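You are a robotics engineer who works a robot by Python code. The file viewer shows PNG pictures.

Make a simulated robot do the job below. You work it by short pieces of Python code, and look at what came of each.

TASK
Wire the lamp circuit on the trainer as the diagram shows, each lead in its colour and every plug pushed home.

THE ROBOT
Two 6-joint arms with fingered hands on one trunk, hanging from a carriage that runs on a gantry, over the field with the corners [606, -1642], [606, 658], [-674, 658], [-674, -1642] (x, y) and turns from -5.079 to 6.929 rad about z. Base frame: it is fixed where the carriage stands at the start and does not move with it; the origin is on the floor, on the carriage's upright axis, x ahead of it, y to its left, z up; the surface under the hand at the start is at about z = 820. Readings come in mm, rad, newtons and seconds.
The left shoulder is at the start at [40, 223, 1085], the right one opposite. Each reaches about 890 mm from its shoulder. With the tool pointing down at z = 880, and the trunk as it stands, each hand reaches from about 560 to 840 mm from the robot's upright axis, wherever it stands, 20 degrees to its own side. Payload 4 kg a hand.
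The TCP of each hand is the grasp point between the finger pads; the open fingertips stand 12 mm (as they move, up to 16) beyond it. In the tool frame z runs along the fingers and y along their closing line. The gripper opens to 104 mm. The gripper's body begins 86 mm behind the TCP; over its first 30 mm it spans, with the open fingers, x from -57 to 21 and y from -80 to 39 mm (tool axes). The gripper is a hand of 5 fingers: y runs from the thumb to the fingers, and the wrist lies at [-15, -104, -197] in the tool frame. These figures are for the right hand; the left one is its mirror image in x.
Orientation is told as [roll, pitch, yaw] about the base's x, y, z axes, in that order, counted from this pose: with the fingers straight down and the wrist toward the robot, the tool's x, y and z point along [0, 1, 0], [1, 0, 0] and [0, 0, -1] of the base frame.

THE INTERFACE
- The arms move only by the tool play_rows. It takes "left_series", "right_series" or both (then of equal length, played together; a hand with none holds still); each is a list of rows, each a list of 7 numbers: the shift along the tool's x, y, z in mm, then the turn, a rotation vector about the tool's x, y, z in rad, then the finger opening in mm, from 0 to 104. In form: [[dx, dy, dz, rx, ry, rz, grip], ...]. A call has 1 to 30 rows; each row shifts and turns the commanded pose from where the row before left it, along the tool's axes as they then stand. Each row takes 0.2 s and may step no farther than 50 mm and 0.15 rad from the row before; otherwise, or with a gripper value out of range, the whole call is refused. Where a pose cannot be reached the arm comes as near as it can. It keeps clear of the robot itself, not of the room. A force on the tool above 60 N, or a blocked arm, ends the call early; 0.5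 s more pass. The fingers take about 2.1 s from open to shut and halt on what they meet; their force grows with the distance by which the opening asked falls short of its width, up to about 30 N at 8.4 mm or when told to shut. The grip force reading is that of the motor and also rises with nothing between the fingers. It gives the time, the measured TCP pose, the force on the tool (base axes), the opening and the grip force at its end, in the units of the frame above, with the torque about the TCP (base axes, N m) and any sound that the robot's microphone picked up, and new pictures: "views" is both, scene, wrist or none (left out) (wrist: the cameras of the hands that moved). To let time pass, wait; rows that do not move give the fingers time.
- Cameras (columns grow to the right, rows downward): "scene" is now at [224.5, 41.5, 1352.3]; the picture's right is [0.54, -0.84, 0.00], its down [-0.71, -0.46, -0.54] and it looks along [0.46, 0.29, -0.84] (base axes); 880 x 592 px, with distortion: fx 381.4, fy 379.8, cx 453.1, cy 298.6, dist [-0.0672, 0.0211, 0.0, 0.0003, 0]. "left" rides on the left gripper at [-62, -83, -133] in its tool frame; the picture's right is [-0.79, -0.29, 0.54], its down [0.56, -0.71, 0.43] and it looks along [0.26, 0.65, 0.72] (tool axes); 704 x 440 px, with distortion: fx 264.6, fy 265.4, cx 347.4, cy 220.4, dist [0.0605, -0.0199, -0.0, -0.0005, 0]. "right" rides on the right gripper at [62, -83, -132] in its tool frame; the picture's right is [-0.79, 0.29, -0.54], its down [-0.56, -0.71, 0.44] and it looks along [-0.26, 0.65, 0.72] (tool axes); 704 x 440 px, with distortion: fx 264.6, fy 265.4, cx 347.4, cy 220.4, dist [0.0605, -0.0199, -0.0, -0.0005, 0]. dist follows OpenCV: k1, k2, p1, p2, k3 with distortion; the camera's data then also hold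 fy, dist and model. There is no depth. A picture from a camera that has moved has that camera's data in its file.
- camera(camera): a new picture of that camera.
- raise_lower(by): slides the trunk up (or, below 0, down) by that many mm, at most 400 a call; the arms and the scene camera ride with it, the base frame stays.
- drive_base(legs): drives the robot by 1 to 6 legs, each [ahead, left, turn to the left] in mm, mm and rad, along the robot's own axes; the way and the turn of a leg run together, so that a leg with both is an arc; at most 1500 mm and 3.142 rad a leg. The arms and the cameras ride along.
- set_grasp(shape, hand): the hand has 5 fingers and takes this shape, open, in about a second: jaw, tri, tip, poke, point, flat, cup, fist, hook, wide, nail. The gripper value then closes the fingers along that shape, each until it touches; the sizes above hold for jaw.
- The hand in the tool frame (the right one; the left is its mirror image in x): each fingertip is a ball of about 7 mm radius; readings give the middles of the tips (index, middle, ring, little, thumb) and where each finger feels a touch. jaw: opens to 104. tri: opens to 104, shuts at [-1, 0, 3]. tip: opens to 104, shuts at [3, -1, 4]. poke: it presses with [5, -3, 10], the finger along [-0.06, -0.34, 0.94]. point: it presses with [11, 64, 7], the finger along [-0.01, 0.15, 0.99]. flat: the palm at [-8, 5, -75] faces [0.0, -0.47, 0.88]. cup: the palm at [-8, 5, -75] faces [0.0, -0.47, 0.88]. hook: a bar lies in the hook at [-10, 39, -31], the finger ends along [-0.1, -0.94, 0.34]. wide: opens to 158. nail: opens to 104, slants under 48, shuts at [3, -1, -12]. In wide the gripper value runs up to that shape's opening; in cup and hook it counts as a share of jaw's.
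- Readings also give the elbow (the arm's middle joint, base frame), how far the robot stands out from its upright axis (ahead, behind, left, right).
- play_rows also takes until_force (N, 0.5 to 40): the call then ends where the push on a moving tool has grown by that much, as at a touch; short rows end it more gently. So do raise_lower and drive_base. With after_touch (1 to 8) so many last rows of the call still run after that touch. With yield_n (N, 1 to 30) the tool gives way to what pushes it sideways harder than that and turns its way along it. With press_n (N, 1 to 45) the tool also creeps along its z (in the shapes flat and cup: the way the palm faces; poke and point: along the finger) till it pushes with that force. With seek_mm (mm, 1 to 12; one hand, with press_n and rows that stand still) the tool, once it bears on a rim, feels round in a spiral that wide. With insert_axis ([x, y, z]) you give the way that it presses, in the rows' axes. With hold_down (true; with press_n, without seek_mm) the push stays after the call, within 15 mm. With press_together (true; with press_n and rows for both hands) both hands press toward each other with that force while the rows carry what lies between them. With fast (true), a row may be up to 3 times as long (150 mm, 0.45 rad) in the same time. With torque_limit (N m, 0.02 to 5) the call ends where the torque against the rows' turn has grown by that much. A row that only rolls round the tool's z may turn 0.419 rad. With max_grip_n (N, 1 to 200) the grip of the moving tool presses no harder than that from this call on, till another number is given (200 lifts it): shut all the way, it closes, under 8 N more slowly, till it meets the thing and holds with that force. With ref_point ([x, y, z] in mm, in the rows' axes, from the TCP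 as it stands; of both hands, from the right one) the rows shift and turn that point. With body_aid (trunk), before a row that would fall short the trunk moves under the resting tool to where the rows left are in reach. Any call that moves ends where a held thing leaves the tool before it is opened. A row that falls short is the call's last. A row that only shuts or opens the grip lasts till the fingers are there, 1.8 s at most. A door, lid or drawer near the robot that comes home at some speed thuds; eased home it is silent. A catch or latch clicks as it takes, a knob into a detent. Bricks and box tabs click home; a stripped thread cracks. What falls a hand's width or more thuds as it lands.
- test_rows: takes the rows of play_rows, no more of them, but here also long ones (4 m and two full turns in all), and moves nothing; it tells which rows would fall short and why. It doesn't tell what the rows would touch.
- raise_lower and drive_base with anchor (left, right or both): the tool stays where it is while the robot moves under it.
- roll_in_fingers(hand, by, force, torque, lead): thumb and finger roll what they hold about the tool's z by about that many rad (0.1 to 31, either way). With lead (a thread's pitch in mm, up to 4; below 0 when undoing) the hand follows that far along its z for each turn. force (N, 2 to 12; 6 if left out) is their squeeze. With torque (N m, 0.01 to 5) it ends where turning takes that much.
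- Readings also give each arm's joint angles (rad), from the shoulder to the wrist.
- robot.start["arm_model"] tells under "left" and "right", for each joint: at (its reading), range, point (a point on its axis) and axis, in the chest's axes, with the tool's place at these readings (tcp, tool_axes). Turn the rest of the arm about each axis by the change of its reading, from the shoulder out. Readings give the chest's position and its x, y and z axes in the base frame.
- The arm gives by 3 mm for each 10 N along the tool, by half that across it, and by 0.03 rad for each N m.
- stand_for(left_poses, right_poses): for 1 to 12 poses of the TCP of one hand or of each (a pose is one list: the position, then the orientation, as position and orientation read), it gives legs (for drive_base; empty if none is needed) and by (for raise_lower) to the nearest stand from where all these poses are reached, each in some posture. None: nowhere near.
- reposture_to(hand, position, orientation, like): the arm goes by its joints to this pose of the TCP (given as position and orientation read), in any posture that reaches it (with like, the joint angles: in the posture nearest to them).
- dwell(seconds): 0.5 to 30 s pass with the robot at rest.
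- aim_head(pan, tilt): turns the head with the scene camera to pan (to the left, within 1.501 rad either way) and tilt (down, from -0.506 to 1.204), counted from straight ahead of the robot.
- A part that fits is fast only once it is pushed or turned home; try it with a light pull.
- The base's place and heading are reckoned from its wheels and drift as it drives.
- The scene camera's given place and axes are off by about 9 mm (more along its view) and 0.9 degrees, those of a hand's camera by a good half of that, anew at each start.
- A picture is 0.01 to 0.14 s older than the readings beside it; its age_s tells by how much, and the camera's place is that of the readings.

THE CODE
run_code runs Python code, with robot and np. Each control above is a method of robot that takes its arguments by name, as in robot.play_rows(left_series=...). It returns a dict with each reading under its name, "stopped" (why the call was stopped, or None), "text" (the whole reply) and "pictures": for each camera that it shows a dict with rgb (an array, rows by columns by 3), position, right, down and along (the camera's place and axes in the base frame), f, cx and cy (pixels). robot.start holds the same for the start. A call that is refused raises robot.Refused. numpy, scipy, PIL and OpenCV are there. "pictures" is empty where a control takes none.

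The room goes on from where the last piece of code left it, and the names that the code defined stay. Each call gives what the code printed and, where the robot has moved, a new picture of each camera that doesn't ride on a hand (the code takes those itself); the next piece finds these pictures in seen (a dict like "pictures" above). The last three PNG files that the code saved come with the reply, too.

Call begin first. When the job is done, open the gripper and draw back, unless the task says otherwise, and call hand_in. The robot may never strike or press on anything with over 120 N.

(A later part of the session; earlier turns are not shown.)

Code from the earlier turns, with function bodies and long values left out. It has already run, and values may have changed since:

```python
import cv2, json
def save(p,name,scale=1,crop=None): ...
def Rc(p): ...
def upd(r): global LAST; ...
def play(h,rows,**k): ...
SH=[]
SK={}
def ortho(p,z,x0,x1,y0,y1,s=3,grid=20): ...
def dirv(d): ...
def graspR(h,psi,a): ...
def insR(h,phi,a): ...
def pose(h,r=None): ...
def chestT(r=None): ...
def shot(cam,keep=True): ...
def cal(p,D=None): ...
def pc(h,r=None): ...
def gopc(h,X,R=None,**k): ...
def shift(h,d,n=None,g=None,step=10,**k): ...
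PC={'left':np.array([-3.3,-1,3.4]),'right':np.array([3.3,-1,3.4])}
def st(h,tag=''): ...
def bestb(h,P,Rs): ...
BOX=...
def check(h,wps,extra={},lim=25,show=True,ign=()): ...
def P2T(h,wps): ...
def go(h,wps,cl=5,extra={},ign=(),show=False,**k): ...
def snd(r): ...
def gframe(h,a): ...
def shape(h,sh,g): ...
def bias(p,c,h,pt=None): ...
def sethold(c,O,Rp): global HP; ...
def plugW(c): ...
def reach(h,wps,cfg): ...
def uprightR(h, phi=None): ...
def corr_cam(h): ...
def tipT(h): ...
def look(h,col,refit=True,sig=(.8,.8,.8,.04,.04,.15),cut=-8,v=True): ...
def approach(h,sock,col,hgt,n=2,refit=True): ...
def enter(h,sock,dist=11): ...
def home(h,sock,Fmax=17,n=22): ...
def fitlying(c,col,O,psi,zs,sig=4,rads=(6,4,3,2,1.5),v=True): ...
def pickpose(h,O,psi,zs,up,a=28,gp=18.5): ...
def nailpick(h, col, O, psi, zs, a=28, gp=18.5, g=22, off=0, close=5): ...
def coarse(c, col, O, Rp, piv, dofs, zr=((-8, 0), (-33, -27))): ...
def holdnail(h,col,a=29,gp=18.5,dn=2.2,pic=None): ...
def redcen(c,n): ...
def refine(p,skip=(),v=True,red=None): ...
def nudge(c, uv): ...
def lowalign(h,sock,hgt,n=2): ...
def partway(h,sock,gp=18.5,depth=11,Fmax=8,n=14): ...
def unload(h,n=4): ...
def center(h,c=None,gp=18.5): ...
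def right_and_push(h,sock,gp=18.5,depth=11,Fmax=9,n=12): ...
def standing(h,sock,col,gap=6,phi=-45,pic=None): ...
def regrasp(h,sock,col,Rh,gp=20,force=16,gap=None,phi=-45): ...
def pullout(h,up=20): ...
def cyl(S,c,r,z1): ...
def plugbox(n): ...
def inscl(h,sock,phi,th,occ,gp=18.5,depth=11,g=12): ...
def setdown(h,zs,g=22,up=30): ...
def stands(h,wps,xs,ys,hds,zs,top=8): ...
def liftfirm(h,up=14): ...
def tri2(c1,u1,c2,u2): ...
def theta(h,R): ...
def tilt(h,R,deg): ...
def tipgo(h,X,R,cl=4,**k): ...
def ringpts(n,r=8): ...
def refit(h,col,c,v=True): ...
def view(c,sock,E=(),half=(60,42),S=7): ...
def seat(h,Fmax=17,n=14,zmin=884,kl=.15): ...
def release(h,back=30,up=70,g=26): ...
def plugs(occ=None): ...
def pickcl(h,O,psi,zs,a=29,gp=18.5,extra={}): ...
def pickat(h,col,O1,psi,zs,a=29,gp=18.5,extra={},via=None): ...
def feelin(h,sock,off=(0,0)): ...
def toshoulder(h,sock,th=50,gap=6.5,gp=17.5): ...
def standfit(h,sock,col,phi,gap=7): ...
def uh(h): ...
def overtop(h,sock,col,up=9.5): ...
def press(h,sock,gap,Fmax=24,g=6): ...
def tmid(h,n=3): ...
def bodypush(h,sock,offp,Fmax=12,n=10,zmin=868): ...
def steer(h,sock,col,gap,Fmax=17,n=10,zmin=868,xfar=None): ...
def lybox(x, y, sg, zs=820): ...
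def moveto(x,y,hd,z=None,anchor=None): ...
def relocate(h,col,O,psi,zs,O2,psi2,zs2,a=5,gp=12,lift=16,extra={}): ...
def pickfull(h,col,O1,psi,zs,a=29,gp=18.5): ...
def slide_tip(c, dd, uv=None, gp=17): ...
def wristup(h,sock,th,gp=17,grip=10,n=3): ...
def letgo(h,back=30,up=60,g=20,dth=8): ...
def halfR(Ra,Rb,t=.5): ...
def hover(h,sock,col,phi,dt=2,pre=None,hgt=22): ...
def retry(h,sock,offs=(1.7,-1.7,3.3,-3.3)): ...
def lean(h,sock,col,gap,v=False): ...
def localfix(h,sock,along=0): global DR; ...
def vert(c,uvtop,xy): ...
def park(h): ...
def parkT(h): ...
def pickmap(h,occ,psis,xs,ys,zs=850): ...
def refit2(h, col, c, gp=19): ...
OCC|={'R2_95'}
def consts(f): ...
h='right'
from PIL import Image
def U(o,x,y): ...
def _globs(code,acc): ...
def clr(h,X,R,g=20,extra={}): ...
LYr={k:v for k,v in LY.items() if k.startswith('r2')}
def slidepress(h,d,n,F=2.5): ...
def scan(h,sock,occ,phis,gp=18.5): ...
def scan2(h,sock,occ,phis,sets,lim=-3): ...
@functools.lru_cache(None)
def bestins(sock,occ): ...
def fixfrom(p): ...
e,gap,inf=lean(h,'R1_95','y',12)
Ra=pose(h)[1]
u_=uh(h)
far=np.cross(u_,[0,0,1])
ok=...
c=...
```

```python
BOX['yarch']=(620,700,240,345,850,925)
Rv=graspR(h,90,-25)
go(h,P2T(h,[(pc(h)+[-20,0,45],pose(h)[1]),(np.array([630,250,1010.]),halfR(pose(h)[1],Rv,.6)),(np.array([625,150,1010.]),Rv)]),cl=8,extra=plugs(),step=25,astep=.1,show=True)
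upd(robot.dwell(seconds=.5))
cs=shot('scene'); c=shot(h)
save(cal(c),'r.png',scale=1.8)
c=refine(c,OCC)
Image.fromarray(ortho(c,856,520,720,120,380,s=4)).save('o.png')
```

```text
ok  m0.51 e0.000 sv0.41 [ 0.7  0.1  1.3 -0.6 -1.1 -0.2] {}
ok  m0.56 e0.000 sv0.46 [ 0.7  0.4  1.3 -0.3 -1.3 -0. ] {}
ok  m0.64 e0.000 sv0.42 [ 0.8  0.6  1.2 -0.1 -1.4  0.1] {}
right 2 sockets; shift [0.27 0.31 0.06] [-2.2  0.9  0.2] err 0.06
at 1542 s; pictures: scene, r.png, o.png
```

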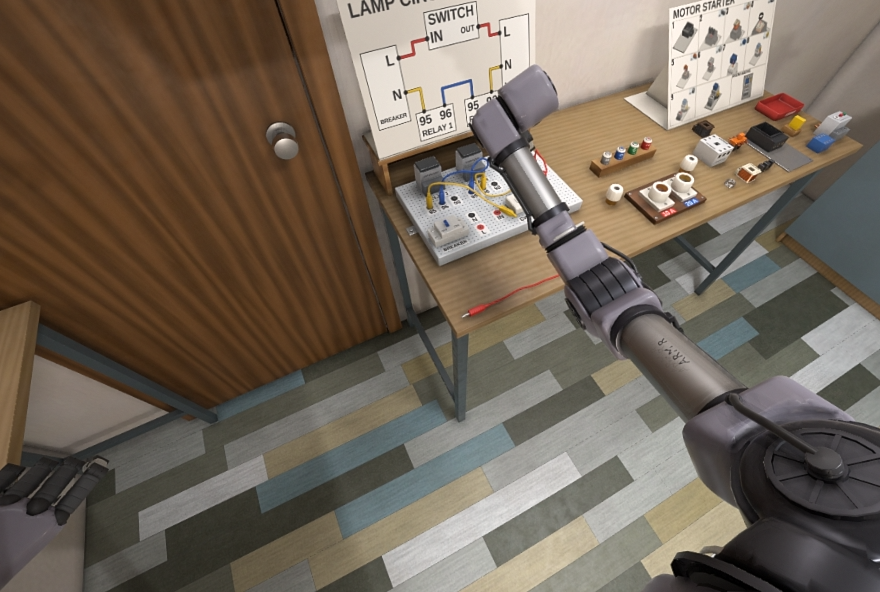

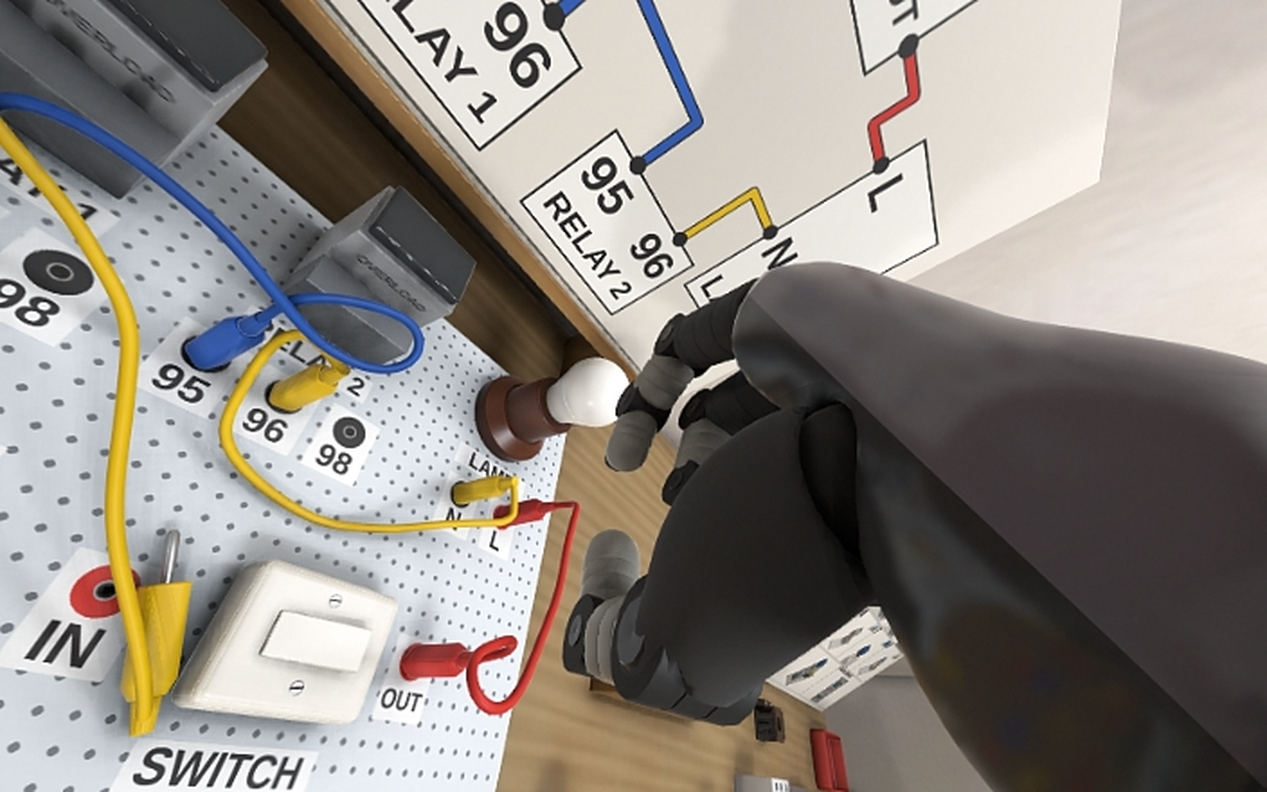

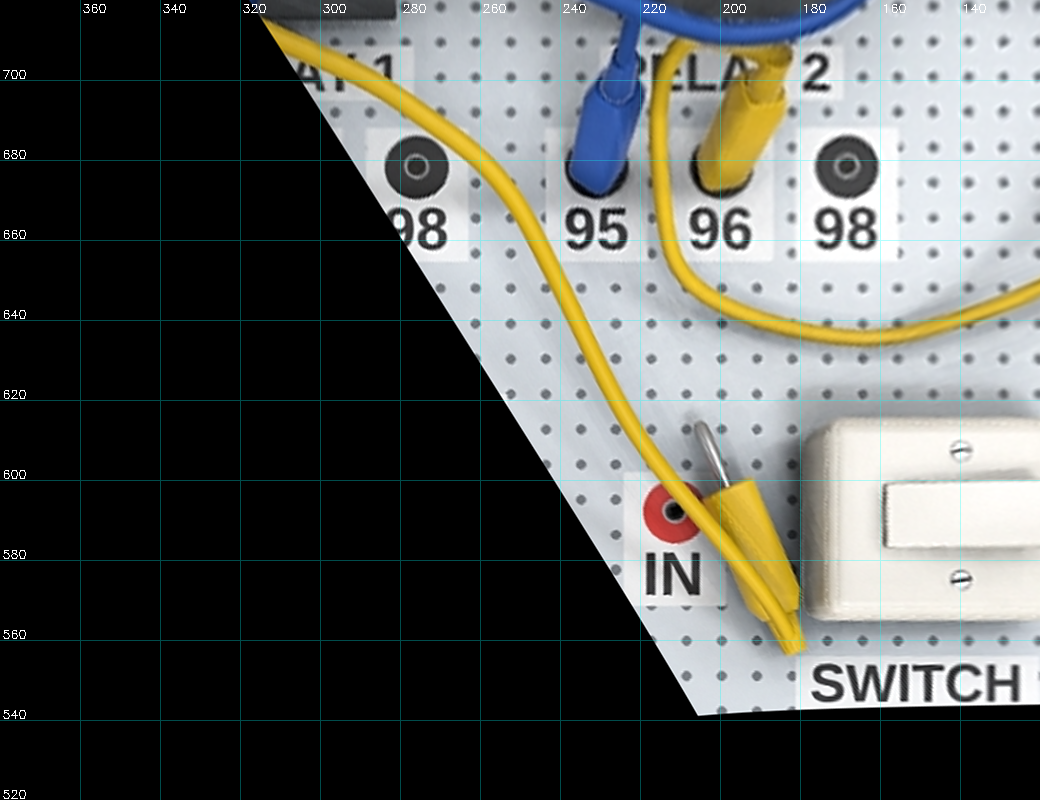

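```python
for gp_ in (19,22):
  for ph in (25,30,35,40,45,50):
    print(gp_,ph,[{k:v for k,v in inscl('right','N',ph,th,OCC,gp_,dep,12).items() if v<16 and k not in('board','yarch','bluearch')} for th,dep in ((29,6),(36,18),(44,18))])
print()
for ph in (-45,-35,-25):
    print(ph,[{k:v for k,v in inscl('left','N',ph,th,OCC,19,dep,12).items() if v<20 and k not in('board','yarch','bluearch')} for th,dep in ((29,6),(36,18),(44,18))])
print(robot.start['arm_model']['left']['range'])
```

```text
19 25 [{'lever': 4, 'brk2': 7}, {'lever': 2, 'brk2': 4, 'brk': 11}, {'brk2': 12, 'lever': 14}]
19 30 [{'lever': 6, 'brk2': 9}, {'lever': 4, 'brk2': 6, 'brk': 12}, {'brk2': 15, 'lever': 15}]
19 35 [{'lever': 6, 'brk2': 12}, {'lever': 5, 'brk2': 9, 'brk': 15}, {'lever': 14}]
19 40 [{'lever': 7, 'brk2': 14}, {'lever': 5, 'brk2': 8}, {'brk2': 14, 'lever': 14}]
19 45 [{'lever': 5, 'brk2': 12}, {'lever': 5, 'brk2': 6}, {'brk2': 12, 'lever': 13}]
19 50 [{'lever': 6, 'brk2': 11}, {'lever': 4, 'brk2': 5}, {'brk2': 10, 'lever': 12}]
22 25 [{'lever': 7, 'brk2': 10}, {'lever': 5, 'brk2': 6, 'brk': 14}, {'brk2': 15}]
22 30 [{'lever': 8, 'brk2': 12}, {'lever': 7, 'brk2': 9, 'brk': 15}, {}]
22 35 [{'lever': 9, 'brk2': 15}, {'lever': 7, 'brk2': 12}, {}]
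22 40 [{'lever': 9}, {'lever': 7, 'brk2': 11}, {}]
22 45 [{'lever': 8, 'brk2': 15}, {'lever': 6, 'brk2': 9}, {'lever': 14, 'brk2': 14}]
22 50 [{'lever': 8, 'brk2': 14}, {'lever': 6, 'brk2': 8}, {'brk2': 13, 'lever': 14}]

-45 [{'brk': 9, 'brk2': 17}, {'brk': 5, 'brk2': 17}, {'brk': 5, 'brk2': 17}]
-35 [{'brk': 14}, {'brk': 11}, {'brk': 11}]
-25 [{'pR2_95': 18}, {'pR2_95': 17, 'brk': 18}, {'pR2_95': 16, 'brk': 17}]
[[-1.15192, 2.96706], [-0.40143, 2.56563], [0.0, 0.0], [0.03491, 2.51327], [-2.86234, 2.86234], [-2.00713, 2.00713], [-3.00197, 3.00197]]
at 1542 s; pictures: none, as the robot has not moved
```

```python
O_,ps_,_=fitlying(c,'y',np.array([598,198,856.]),23,850)[:3]
for ps,a in ((180,-35),(165,-35),(150,-35),(165,-25),(150,-45)):
    Rd=graspR(h,ps,a)
    print(ps,a)
    for X in ([555,165,858],[559,190,858],[574,214,858],[586,224,858]):
        print('   ',X,{k:v for k,v in clr(h,X,Rd,0).items() if v<16},reach(h,[(np.array(X,float),Rd)],(-150,560,19,1215)))
```

```text
lying plug face [598.07 198.88 855.99] psi 24.3 91
180 -35
    [555, 165, 858] {'board': 0, 'arch': 4, 'sw': 4} (array([0.99]), array([0.27]))
    [559, 190, 858] {'board': 0, 'sw': 1} (array([1.01]), array([0.29]))
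    [574, 214, 858] {'sw': -4, 'board': 0, 'rocker': 12} (array([0.98]), array([0.3]))
    [586, 224, 858] {'board': 0, 'sw': 1, 'yarch': 7, 'rocker': 13} (array([0.95]), array([0.3]))
165 -35
    [555, 165, 858] {'board': 0, 'sw': 3, 'arch': 3, 'rocker': 15} (array([1.08]), array([0.25]))
    [559, 190, 858] {'board': 0, 'sw': 3} (array([1.04]), array([0.27]))
    [574, 214, 858] {'board': 0, 'sw': 2} (array([1.06]), array([0.3]))
    [586, 224, 858] {'board': 0, 'sw': 7, 'yarch': 7} (array([1.1]), array([0.31]))
150 -35
    [555, 165, 858] {'sw': -2, 'board': 0, 'arch': 2, 'rocker': 12} (array([0.96]), array([0.26]))
    [559, 190, 858] {'board': 0, 'sw': 5} (array([0.94]), array([0.3]))
    [574, 214, 858] {'board': 0, 'sw': 10} (array([0.97]), array([0.33]))
    [586, 224, 858] {'board': 0, 'yarch': 8, 'sw': 14} (array([1.01]), array([0.35]))
165 -25
    [555, 165, 858] {'arch': -2, 'board': 0, 'sw': 2, 'rocker': 10} (array([1.04]), array([0.29]))
    [559, 190, 858] {'board': 0, 'sw': 3} (array([1.04]), array([0.31]))
    [574, 214, 858] {'board': 0, 'sw': 2} (array([0.99]), array([0.33]))
    [586, 224, 858] {'board': 0, 'yarch': 3, 'sw': 6} (array([0.96]), array([0.34]))
150 -45
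    [555, 165, 858] {'sw': -2, 'board': 0, 'arch': 11, 'rocker': 15} (array([0.93]), array([0.23]))
    [559, 190, 858] {'board': 0, 'sw': 5} (array([0.91]), array([0.26]))
    [574, 214, 858] {'board': 0, 'sw': 11} (array([0.93]), array([0.3]))
    [586, 224, 858] {'board': 0, 'yarch': 12, 'sw': 14} (array([0.97]), array([0.31]))
at 1542 s; pictures: none, as the robot has not moved
```

```python
play(h,[[0,0,0,0,0,0,1]]*2,max_grip_n=4)
Ra=pose(h)[1]; Rd=graspR(h,170,-42)
wp=[(np.array([560,170,1000.]),halfR(Ra,Rd,.6)),(np.array([535,168,940.]),Rd),(np.array([551,164,885.]),Rd),(np.array([552.5,164,866.]),Rd)]
go(h,P2T(h,wp),cl=3,extra={**plugs(),**LYr},step=15,astep=.1,show=True)
upd(robot.dwell(seconds=.5)); st(h)
c=cal(shot(h)); save(c,'r.png',scale=1.8)
```

```text
ok  m0.66 e0.000 sv0.14 [-0.   1.2  1.8  0.7 -0.7 -0. ] {}
BAD m0.50 e0.062 sv0.04 [-0.7  1.6  1.5  0.5  0.3  0.1] {}
BAD m0.07 e0.000 sv0.15 [-1.1  2.   1.5  1.4  0.6 -0.5] {'arch': 8, 'sw': 15, 'rocker': 23}
BAD m0.00 e0.114 sv0.24 [-1.2  2.1  1.4  1.5  0.7 -0.5] {'sw': 6, 'arch': 8, 'board': 8, 'rocker': 21}
ok  m0.66 e0.000 sv0.14 [-0.   1.2  1.8  0.7 -0.7 -0. ] {}
BAD m0.50 e0.062 sv0.04 [-0.7  1.6  1.5  0.5  0.3  0.1] {}
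BAD m0.07 e0.000 sv0.15 [-1.1  2.   1.5  1.4  0.6 -0.5] {'arch': 8, 'sw': 15, 'rocker': 23}
BAD m0.00 e0.114 sv0.24 [-1.2  2.1  1.4  1.5  0.7 -0.5] {'sw': 6, 'arch': 8, 'board': 8, 'rocker': 21}
Traceback (most recent call last):
  File "code259", line 4, in <module>
    go(h,P2T(h,wp),cl=3,extra={**plugs(),**LYr},step=15,astep=.1,show=True)
    ~~^^^^^^^^^^^^^^^^^^^^^^^^^^^^^^^^^^^^^^^^^^^^^^^^^^^^^^^^^^^^^^^^^^^^^
  File "code45", line 13, in go
    check(h,wps,extra,ign=ign);raise RuntimeError('path not ok')
                               ^^^^^^^^^^^^^^^^^^^^^^^^^^^^^^^^^
RuntimeError: path not ok
at 1543 s; pictures: scene
```

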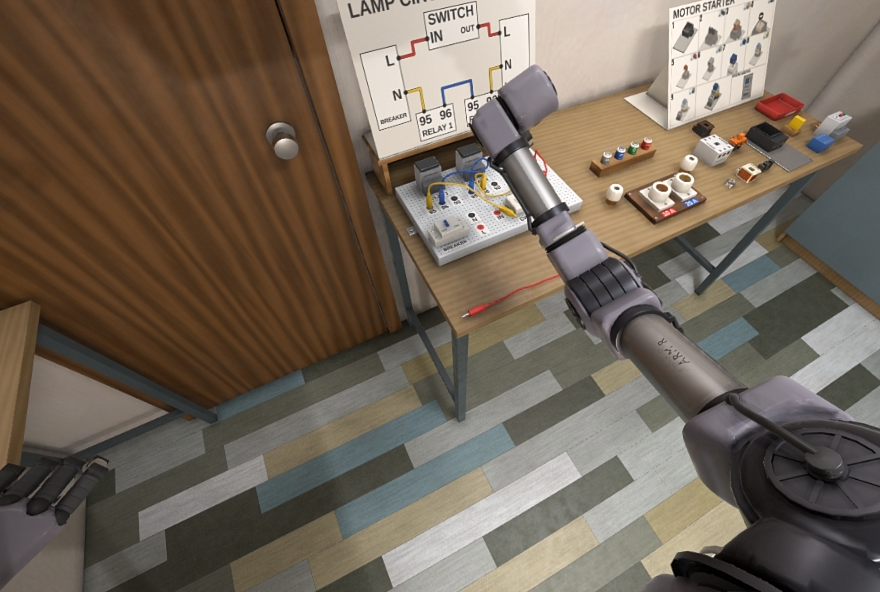

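```python
C=chestT()
X=np.array([552.5,164,866.])
print(bestb(h,(C[1].T@(X-Rd@PC[h]-C[0]))[None],(C[1].T@Rd)[None]))
for via in ([600,280,980],[590,260,950],[610,230,960]):
    print(via)
    wp=[(np.array(via,float)+[0,0,20],halfR(Ra,Rd,.5)),(np.array(via,float),Rd),(np.array([548,200,915.]),Rd),(np.array([551,164,885.]),Rd),(X,Rd)]
    check(h,P2T(h,wp),extra=plugs())
```

```text
(array([1.07]), array([[ 0.02,  1.1 ,  0.  ,  1.44,  1.72, -0.6 , -1.56]]), array([0.21]))
[600, 280, 980]
ok  m0.66 e0.000 sv0.44 [ 0.5  0.5  1.7  0.2 -1.2 -0.3] {}
ok  m0.79 e0.000 sv0.37 [ 0.4  0.8  1.6  1.1 -1.  -1.1] {}
ok  m0.85 e0.000 sv0.19 [-0.   1.2  1.7  1.5 -0.5 -1.2] {}
ok  m0.94 e0.000 sv0.19 [-0.   1.2  1.5  1.7 -0.6 -1.5] {'arch': 8, 'sw': 15, 'rocker': 23}
ok  m1.07 e0.000 sv0.21 [ 0.   1.1  1.4  1.7 -0.6 -1.6] {'sw': 6, 'arch': 8, 'board': 8, 'rocker': 21}
[590, 260, 950]
ok  m0.66 e0.000 sv0.44 [ 0.4  0.6  1.7  0.3 -1.1 -0.3] {}
ok  m0.79 e0.000 sv0.33 [ 0.3  0.9  1.6  1.2 -0.9 -1.1] {}
ok  m0.86 e0.000 sv0.19 [-0.   1.2  1.7  1.5 -0.5 -1.2] {}
ok  m0.94 e0.000 sv0.19 [-0.   1.2  1.5  1.7 -0.6 -1.5] {'arch': 8, 'sw': 15, 'rocker': 23}
ok  m1.07 e0.000 sv0.21 [ 0.   1.1  1.4  1.7 -0.6 -1.6] {'sw': 6, 'arch': 8, 'board': 8, 'rocker': 21}
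[610, 230, 960]
ok  m0.67 e0.000 sv0.44 [ 0.4  0.7  1.6  0.3 -1.1 -0.3] {}
ok  m0.89 e0.000 sv0.33 [ 0.4  0.9  1.5  1.3 -0.9 -1.2] {}
ok  m0.86 e0.000 sv0.19 [-0.   1.2  1.7  1.5 -0.5 -1.2] {}
ok  m0.94 e0.000 sv0.19 [-0.   1.2  1.5  1.7 -0.6 -1.5] {'arch': 8, 'sw': 15, 'rocker': 23}
ok  m1.07 e0.000 sv0.21 [ 0.   1.1  1.4  1.7 -0.6 -1.6] {'sw': 6, 'arch': 8, 'board': 8, 'rocker': 21}
at 1543 s; pictures: none, as the robot has not moved
```

```python
via=[600,280,980]
wp=[(np.array(via,float)+[0,0,20],halfR(Ra,Rd,.5)),(np.array(via,float),Rd),(np.array([548,200,915.]),Rd),(np.array([551,164,885.]),Rd),(X,Rd)]
go(h,P2T(h,wp),cl=3,extra={**plugs(),**LYr},step=12,astep=.1)
upd(robot.dwell(seconds=.5)); st(h)
c=cal(shot(h)); save(c,'r.png',scale=1.8)
cs=cal(shot('scene')); save(cs,'s.png',scale=5,crop=(400,140,590,280))
```

```text
pc [551.91 165.4  865.86] F [ 0.34 -0.28  0.  ] g 0.0 3.9 tips [[551.5, 169.0, 864.8], [551.4, 158.9, 867.7]] touch None
at 1553 s; pictures: scene, r.png, s.png
```

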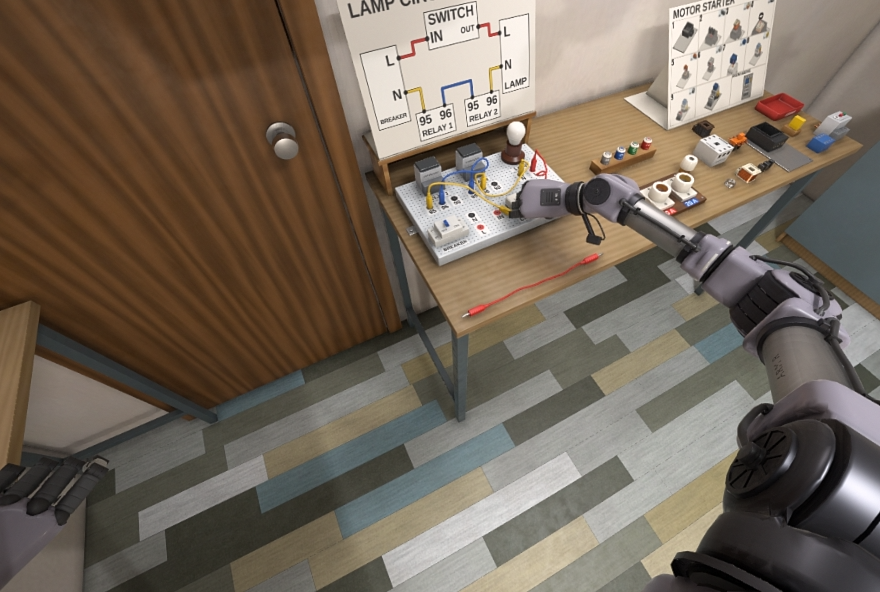

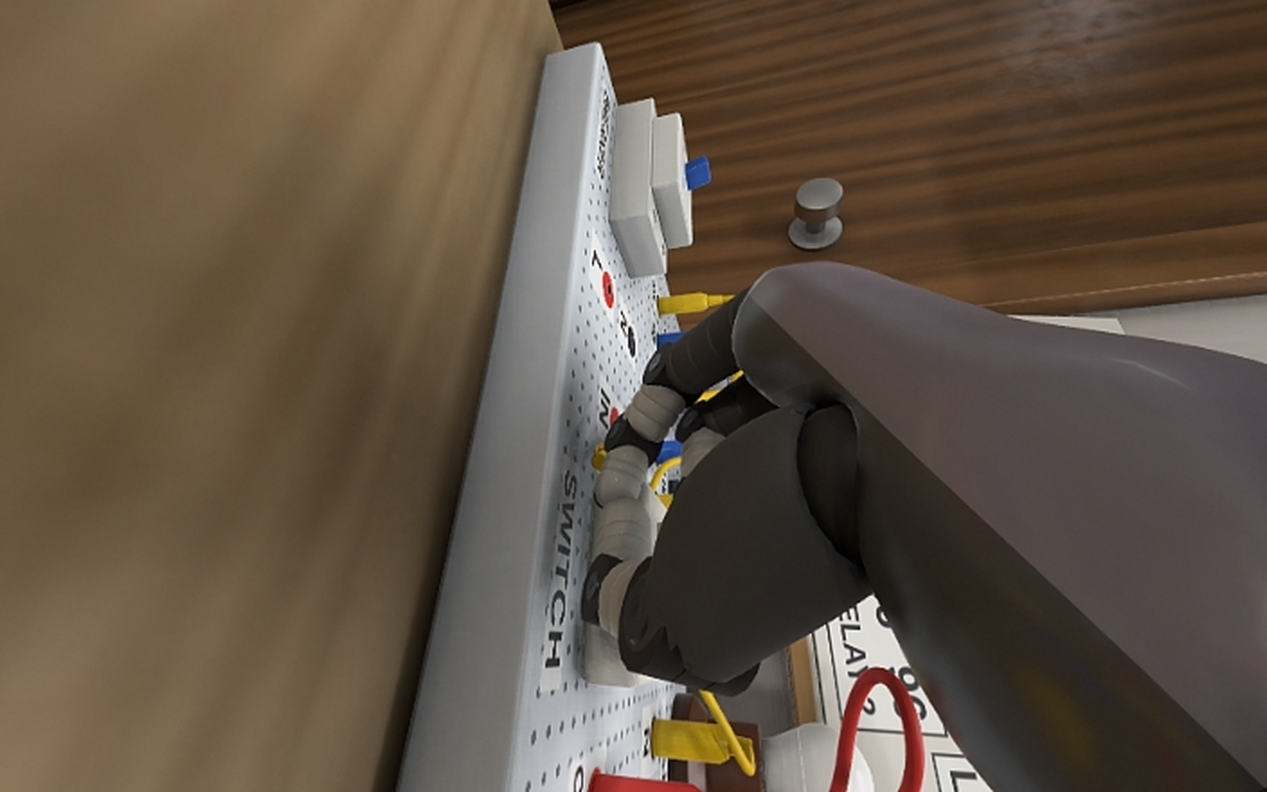

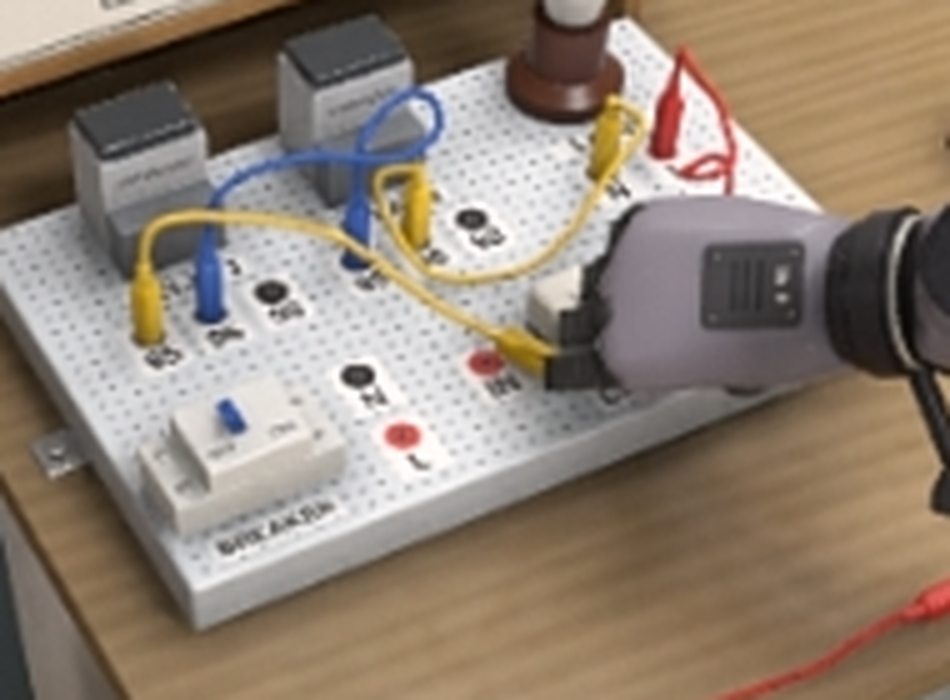

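```python
shift(h,[1,-8,0],step=3)
shift(h,[0,0,-10],step=1,until_force=1.5); st(h,'down')
shift(h,[0,0,1.0],step=1); st(h)
shift(h,[3,22,0],step=2,until_force=3); st(h,'push1')
c=cal(shot(h)); save(c,'r.png',scale=4,crop=(250,160,450,400))
cs=cal(shot('scene')); save(cs,'s.png',scale=5,crop=(400,140,590,280))
```

```text
down pc [552.23 156.3  859.16] F [ 0.6  0.3 -0.3] g 0.0 3.7 tips [[551.8, 159.9, 858.1], [553.3, 148.7, 861.7]] touch None stopped in row 9 (right hand): the force on the tool changed by as much as was asked; the commanded pose now lies on the row's line, as far along as the tool got 
 pc [553.63 156.4  859.46] F [ 0.1 -0.9  0.3] g 0.0 3.5 tips [[553.2, 160.0, 858.4], [554.7, 148.8, 862.0]] touch None  
push1 pc [555.19 177.8  860.46] F [-0.2  0.1 -0.2] g 0.0 3.9 tips [[554.8, 181.4, 859.4], [556.3, 170.2, 863.0]] touch None
at 1560 s; pictures: scene, r.png, s.png
```

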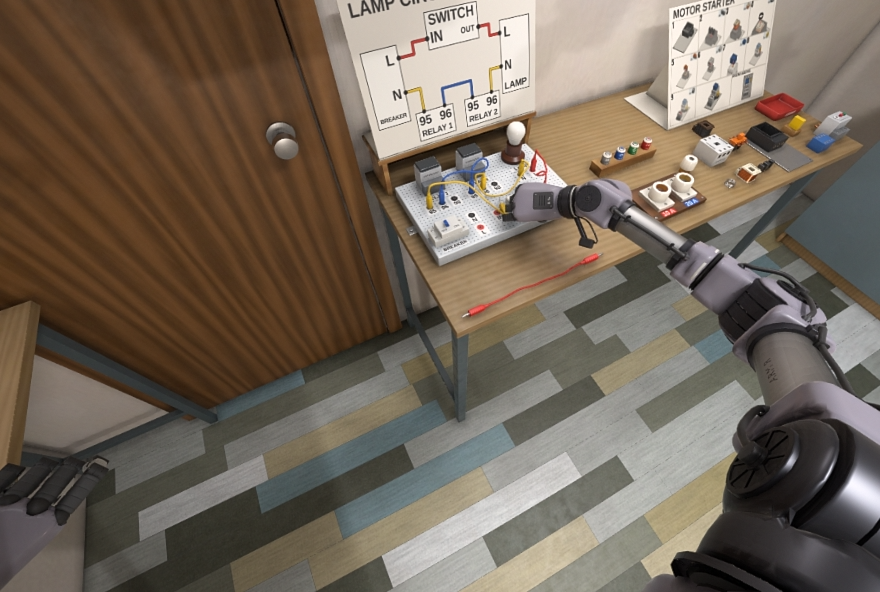

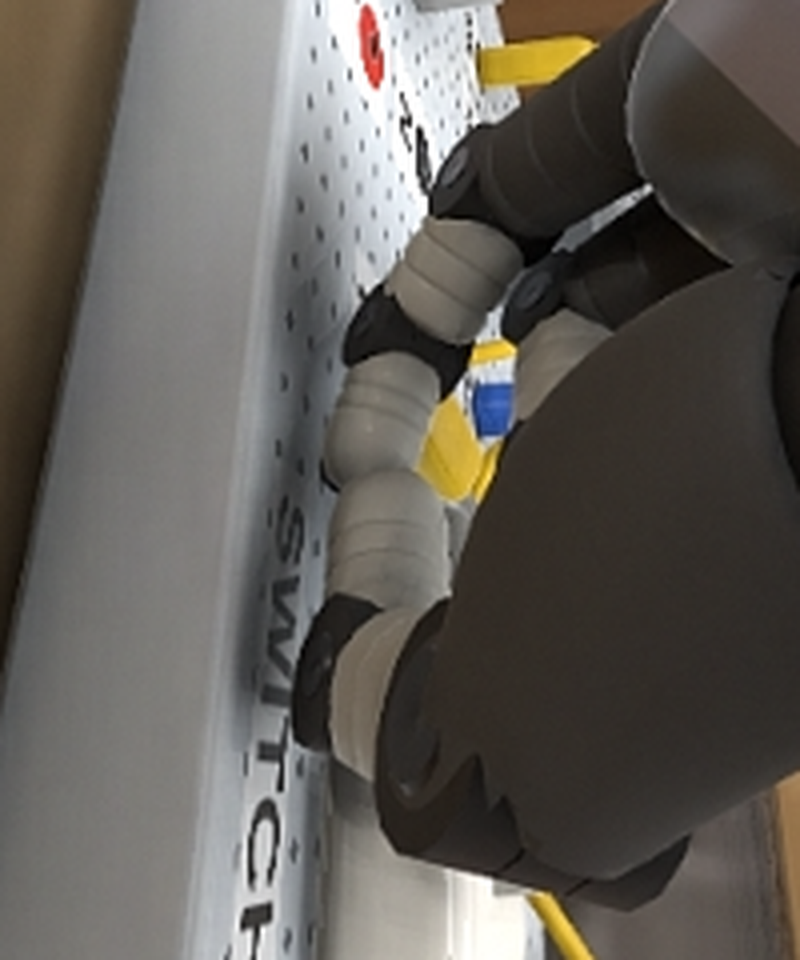

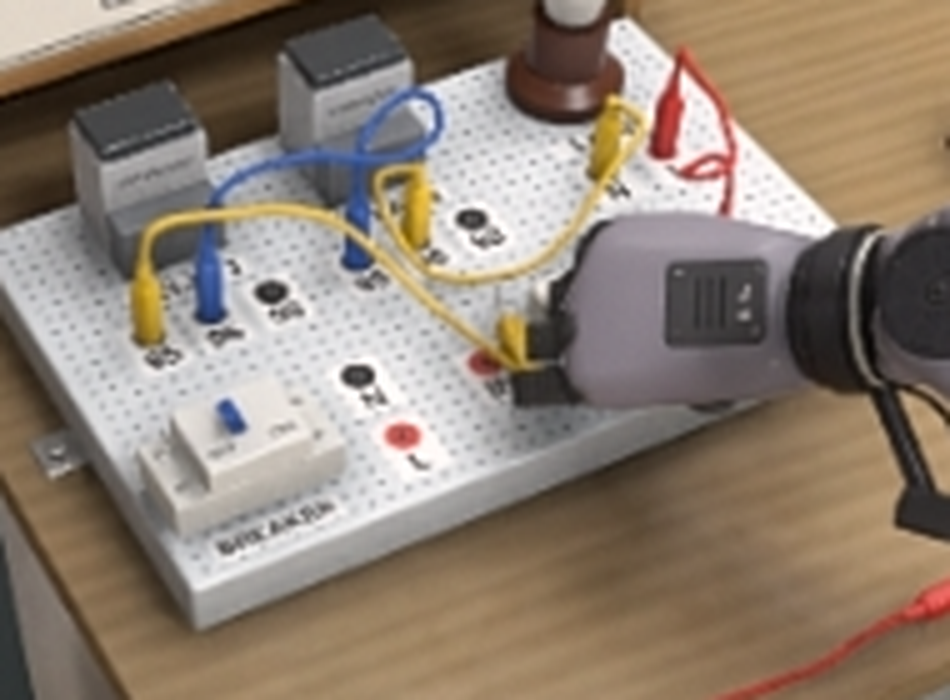

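```python
ims=[]
def snapS(box=(460,180,540,240),s=8):
    p=shot('scene'); im=np.asarray(p['rgb'])[box[1]:box[3],box[0]:box[2]]
    return cv2.resize(im,None,fx=s,fy=s,interpolation=cv2.INTER_CUBIC)
for X,ps in (([562,193,859.8],160),([572,208,859.8],148)):
    R=graspR(h,ps,-42); print(clr(h,X,R,0))
    gopc(h,np.array(X,float),R,step=2,astep=.03,until_force=3); st(h)
    ims.append(snapS())
Image.fromarray(np.hstack(ims)).save('m.png')
```

```text
{'board': 2, 'sw': 3, 'rocker': 20}
STOP stopped in row 6 (right hand): the force on the tool changed by as much as was asked; the commanded pose now lies on the row's line, as far along as the tool got
 pc [558.07 185.85 858.32] F [-2.6  0.4  0.6] g 0.0 3.7 tips [[558.0, 189.5, 857.3], [556.8, 179.1, 859.2]] touch None stopped in row 6 (right hand): the force on the tool changed by as much as was asked; the commanded pose now lies on the row's line, as far along as the tool got 
{'board': 2, 'sw': 9}
STOP stopped in row 5 (right hand): the force on the tool changed by as much as was asked; the commanded pose now lies on the row's line, as far along as the tool got
 pc [560.78 191.41 859.65] F [ 0.8  0.5 -0.1] g 0.0 4.5 tips [[561.0, 195.1, 858.6], [560.0, 184.7, 861.9]] touch None stopped in row 5 (right hand): the force on the tool changed by as much as was asked; the commanded pose now lies on the row's line, as far along as the tool got
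at 1563 s; pictures: scene, m.png
```

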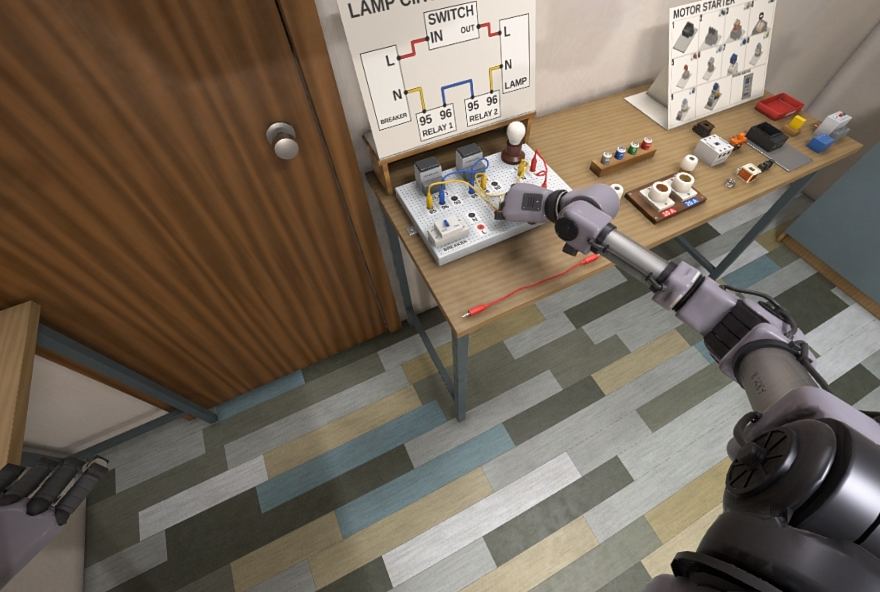

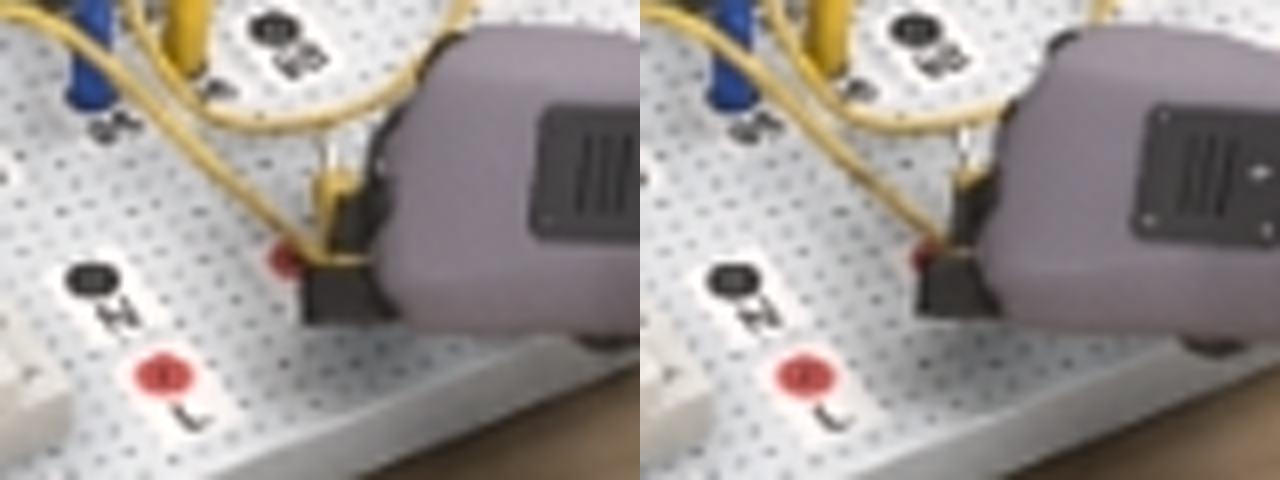

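```python
shift(h,[-8,0,3],step=2,until_force=4); shift(h,[-10,5,40],step=5); st(h)
Rv=graspR(h,100,-25)
go(h,P2T(h,[(np.array([570,270,960.]),pose(h)[1]),(np.array([610,230,1000.]),halfR(pose(h)[1],Rv,.7)),(np.array([625,165,1010.]),Rv)]),cl=8,extra=plugs(),step=20,astep=.1,show=True)
upd(robot.dwell(seconds=.5))
c=shot(h)
save(cal(c),'r.png',scale=1.8)
c=refine(c,OCC)
Image.fromarray(ortho(c,856,520,720,120,380,s=4)).save('o.png')
```

```text
pc [543.07 196.28 901.95] F [-0.4  1.1  0.5] g 0.0 4.0 tips [[543.3, 199.9, 900.9], [542.3, 189.5, 904.2]] touch None  
ok  m0.72 e0.000 sv0.24 [ 0.2  0.9  1.8  0.8 -0.8 -0.7] {}
ok  m0.73 e0.000 sv0.37 [ 0.6  0.6  1.6  0.1 -1.3 -0.2] {}
ok  m0.67 e0.000 sv0.43 [ 0.7  0.6  1.3  0.  -1.3 -0. ] {}
right 2 sockets; shift [ 0.25  0.42 -0.99] [-3.3 -0.4 -0.1] err 0.14
at 1572 s; pictures: scene, r.png, o.png
```

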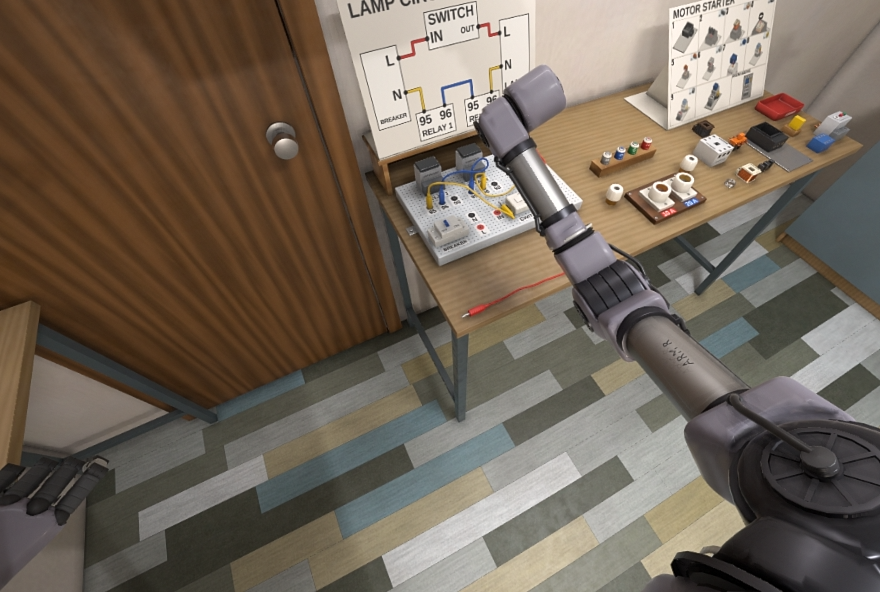

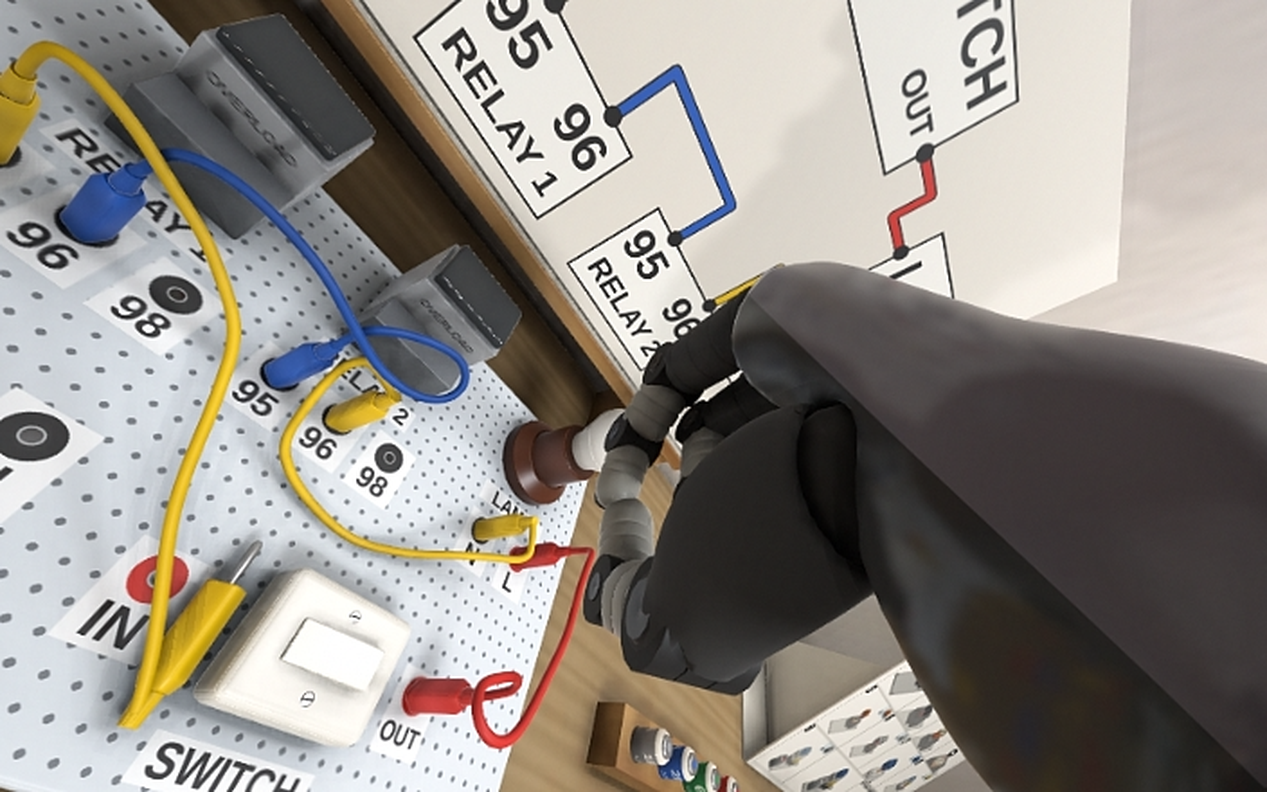

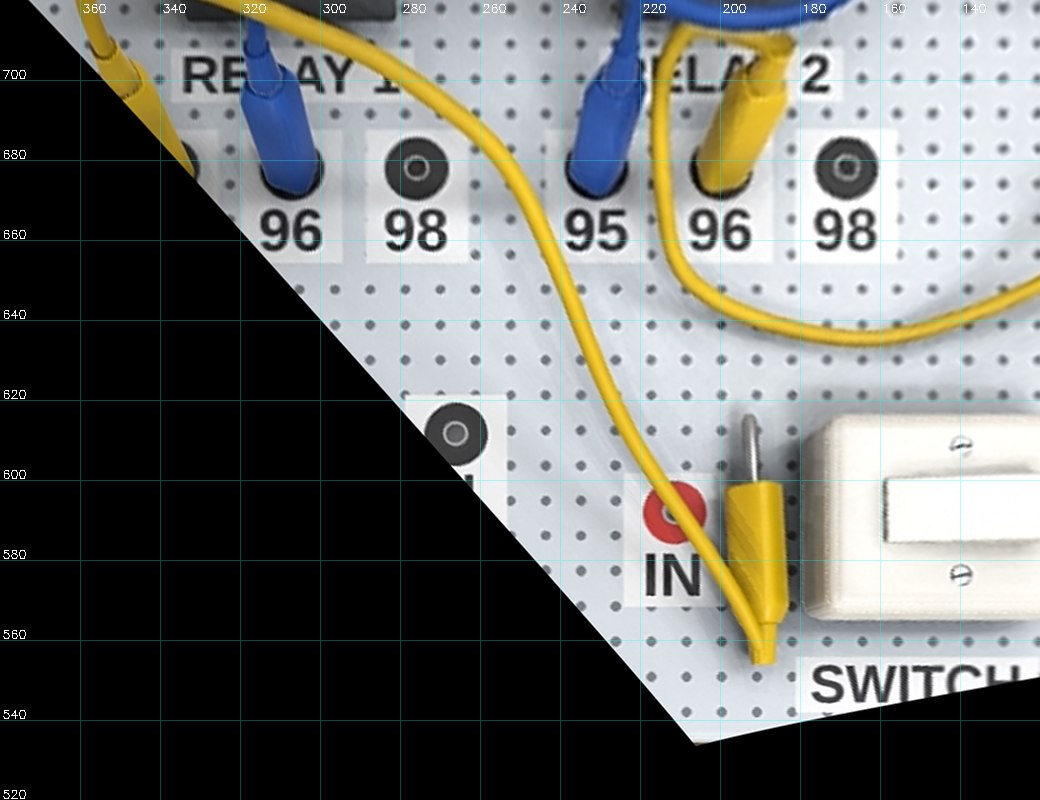

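```python
for root in ((538,204),(530,214),(524,222)):
    for ps in (-10,-20,-30,-40):
        O=np.r_[root,856]+44*dirv(ps)
        print(root,ps,np.round(O[:2]),'tip',np.round((O+18*dirv(ps))[:2]),{k:v for k,v in pickcl('left',O,ps,850,29,19).items() if v<20})
O=np.r_[530,214,856]+44*dirv(-28)
Wp=[pickpose('left',O,-28,850,up,29,19) for up in (0,60)]
Wi=[(np.r_[SK['N'][:2],z],insR('left',-33,th)) for th,z in ((30,940),(30,886),(38,866),(46,930))]
stands('left',Wp+Wi,np.arange(-100,450,50),np.arange(-700,-100,60),[0,10,20,30,40,50,60],[1215,1280,1340,1400],top=10)
```

```text
(538, 204) -10 [581. 196.] tip [599. 193.] {'board': 0, 'sw': 1, 'rocker': 13, 'arch': 16}
(538, 204) -20 [579. 189.] tip [596. 183.] {'board': 0, 'sw': 5, 'arch': 19, 'rocker': 19}
(538, 204) -30 [576. 182.] tip [592. 173.] {'board': 0, 'sw': 10}
(538, 204) -40 [572. 176.] tip [585. 164.] {'board': 0, 'sw': 15}
(530, 214) -10 [573. 206.] tip [591. 203.] {'board': 0, 'sw': 9}
(530, 214) -20 [571. 199.] tip [588. 193.] {'board': 0, 'sw': 15}
(530, 214) -30 [568. 192.] tip [584. 183.] {'board': 0, 'sw': 19}
(530, 214) -40 [564. 186.] tip [577. 174.] {'board': 0}
(524, 222) -10 [567. 214.] tip [585. 211.] {'board': 0, 'sw': 16}
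(524, 222) -20 [565. 207.] tip [582. 201.] {'board': 0}
(524, 222) -30 [562. 200.] tip [578. 191.] {'board': 0}
(524, 222) -40 [558. 194.] tip [571. 182.] {'board': 0}
(np.int64(350), np.int64(-520), 40, 1215) m [0.82 0.68 0.93 0.91 0.88 0.9 ] sv [0.49 0.49 0.3  0.27 0.29 0.37] q5 [0.5 0.5 1.2 1.3 1.2 1.1] q6 [-1.2 -1.3 -0.8 -0.8 -0.8 -1.1]
(np.int64(300), np.int64(-520), 40, 1215) m [0.74 0.68 0.81 0.8  0.78 0.79] sv [0.5  0.53 0.31 0.26 0.27 0.34] q5 [0.4 0.4 1.1 1.2 1.1 1. ] q6 [-1.2 -1.3 -0.8 -0.7 -0.8 -1. ]
(np.int64(200), np.int64(-460), 30, 1215) m [0.72 0.64 0.81 0.79 0.78 0.81] sv [0.52 0.51 0.32 0.27 0.3  0.4 ] q5 [0.2 0.2 0.8 0.9 0.9 0.8] q6 [-1.2 -1.4 -0.7 -0.6 -0.7 -1. ]
(np.int64(400), np.int64(-520), 40, 1215) m [0.87 0.74 1.04 1.03 1.   0.96] sv [0.46 0.42 0.28 0.25 0.29 0.37] q5 [0.6 0.7 1.3 1.4 1.3 1.2] q6 [-1.1 -1.3 -0.8 -0.7 -0.8 -1.1]
(np.int64(250), np.int64(-460), 30, 1215) m [0.79 0.64 0.94 0.9  0.89 0.93] sv [0.49 0.45 0.31 0.27 0.3  0.39] q5 [0.3 0.4 0.9 1.  0.9 0.9] q6 [-1.2 -1.4 -0.7 -0.6 -0.7 -1. ]
(np.int64(400), np.int64(-520), 50, 1215) m [0.7  0.63 0.77 0.76 0.74 0.74] sv [0.5  0.53 0.33 0.29 0.29 0.36] q5 [0.4 0.4 1.2 1.3 1.2 1. ] q6 [-1.2 -1.4 -0.9 -0.9 -1.  -1.2]
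(np.int64(150), np.int64(-340), 20, 1280) m [0.63 0.66 0.74 0.71 0.72 0.79] sv [0.5  0.48 0.33 0.25 0.29 0.4 ] q5 [-0.   0.   0.4  0.5  0.5  0.5] q6 [-1.1 -1.3 -0.6 -0.4 -0.5 -0.8]
(np.int64(300), np.int64(-460), 40, 1280) m [0.64 0.67 0.74 0.73 0.71 0.73] sv [0.49 0.51 0.3  0.25 0.28 0.38] q5 [0.3 0.3 1.  1.2 1.1 0.9] q6 [-1.1 -1.3 -0.7 -0.7 -0.7 -1. ]
(np.int64(150), np.int64(-460), 30, 1215) m [0.62 0.64 0.71 0.7  0.7  0.71] sv [0.52 0.55 0.31 0.26 0.27 0.36] q5 [0.1 0.1 0.8 0.9 0.9 0.7] q6 [-1.2 -1.3 -0.7 -0.6 -0.7 -0.9]
(np.int64(400), np.int64(-460), 50, 1280) m [0.62 0.64 0.72 0.7  0.68 0.69] sv [0.49 0.5  0.32 0.28 0.31 0.4 ] q5 [0.4 0.4 1.1 1.2 1.1 1. ] q6 [-1.1 -1.3 -0.9 -0.8 -0.9 -1.1]
at 1572 s; pictures: none, as the robot has not moved
```

```python
O_,ps_,_=fitlying(c,'y',np.array([598.5,191.5,856.]),3,850)[:3]
play(h,[[0,0,0,0,0,0,4]]*3,max_grip_n=4); st(h)
for a in (-20,-30):
  for X,u_ in (([585.5,188.5,869.5],3),([570,195,869.5],-10),([556,199.7,869.5],-25)):
    R=graspR(h,u_+90,a)
    print(a,X,{k:v for k,v in clr(h,X,R,4).items() if v<20},reach(h,[(np.array(X,float),R)],(-150,560,19,1215)))
```

```text
lying plug face [598.47 191.67 856.  ] psi 3.0 102
 pc [ 624.08  164.64 1010.72] F [0.04 0.03 0.36] g 3.8 0.1 tips [[633.7, 167.4, 1010.8], [615.1, 161.5, 1011.0]] touch None  
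-20 [585.5, 188.5, 869.5] {'sw': 1, 'arch': 5, 'board': 12, 'rocker': 14, 'yarch': 17} (array([0.81]), array([0.48]))
-20 [570, 195, 869.5] {'sw': 4, 'arch': 11, 'board': 12, 'rocker': 14} (array([0.68]), array([0.48]))
-20 [556, 199.7, 869.5] {'sw': 2, 'rocker': 11, 'board': 12} (array([0.54]), array([0.47]))
-30 [585.5, 188.5, 869.5] {'sw': 1, 'yarch': 8, 'board': 12, 'rocker': 14, 'arch': 14} (array([0.84]), array([0.47]))
-30 [570, 195, 869.5] {'sw': 4, 'board': 12, 'yarch': 13, 'rocker': 16} (array([0.7]), array([0.47]))
-30 [556, 199.7, 869.5] {'sw': 2, 'board': 12, 'rocker': 13} (array([0.55]), array([0.45]))
at 1573 s; pictures: scene
```

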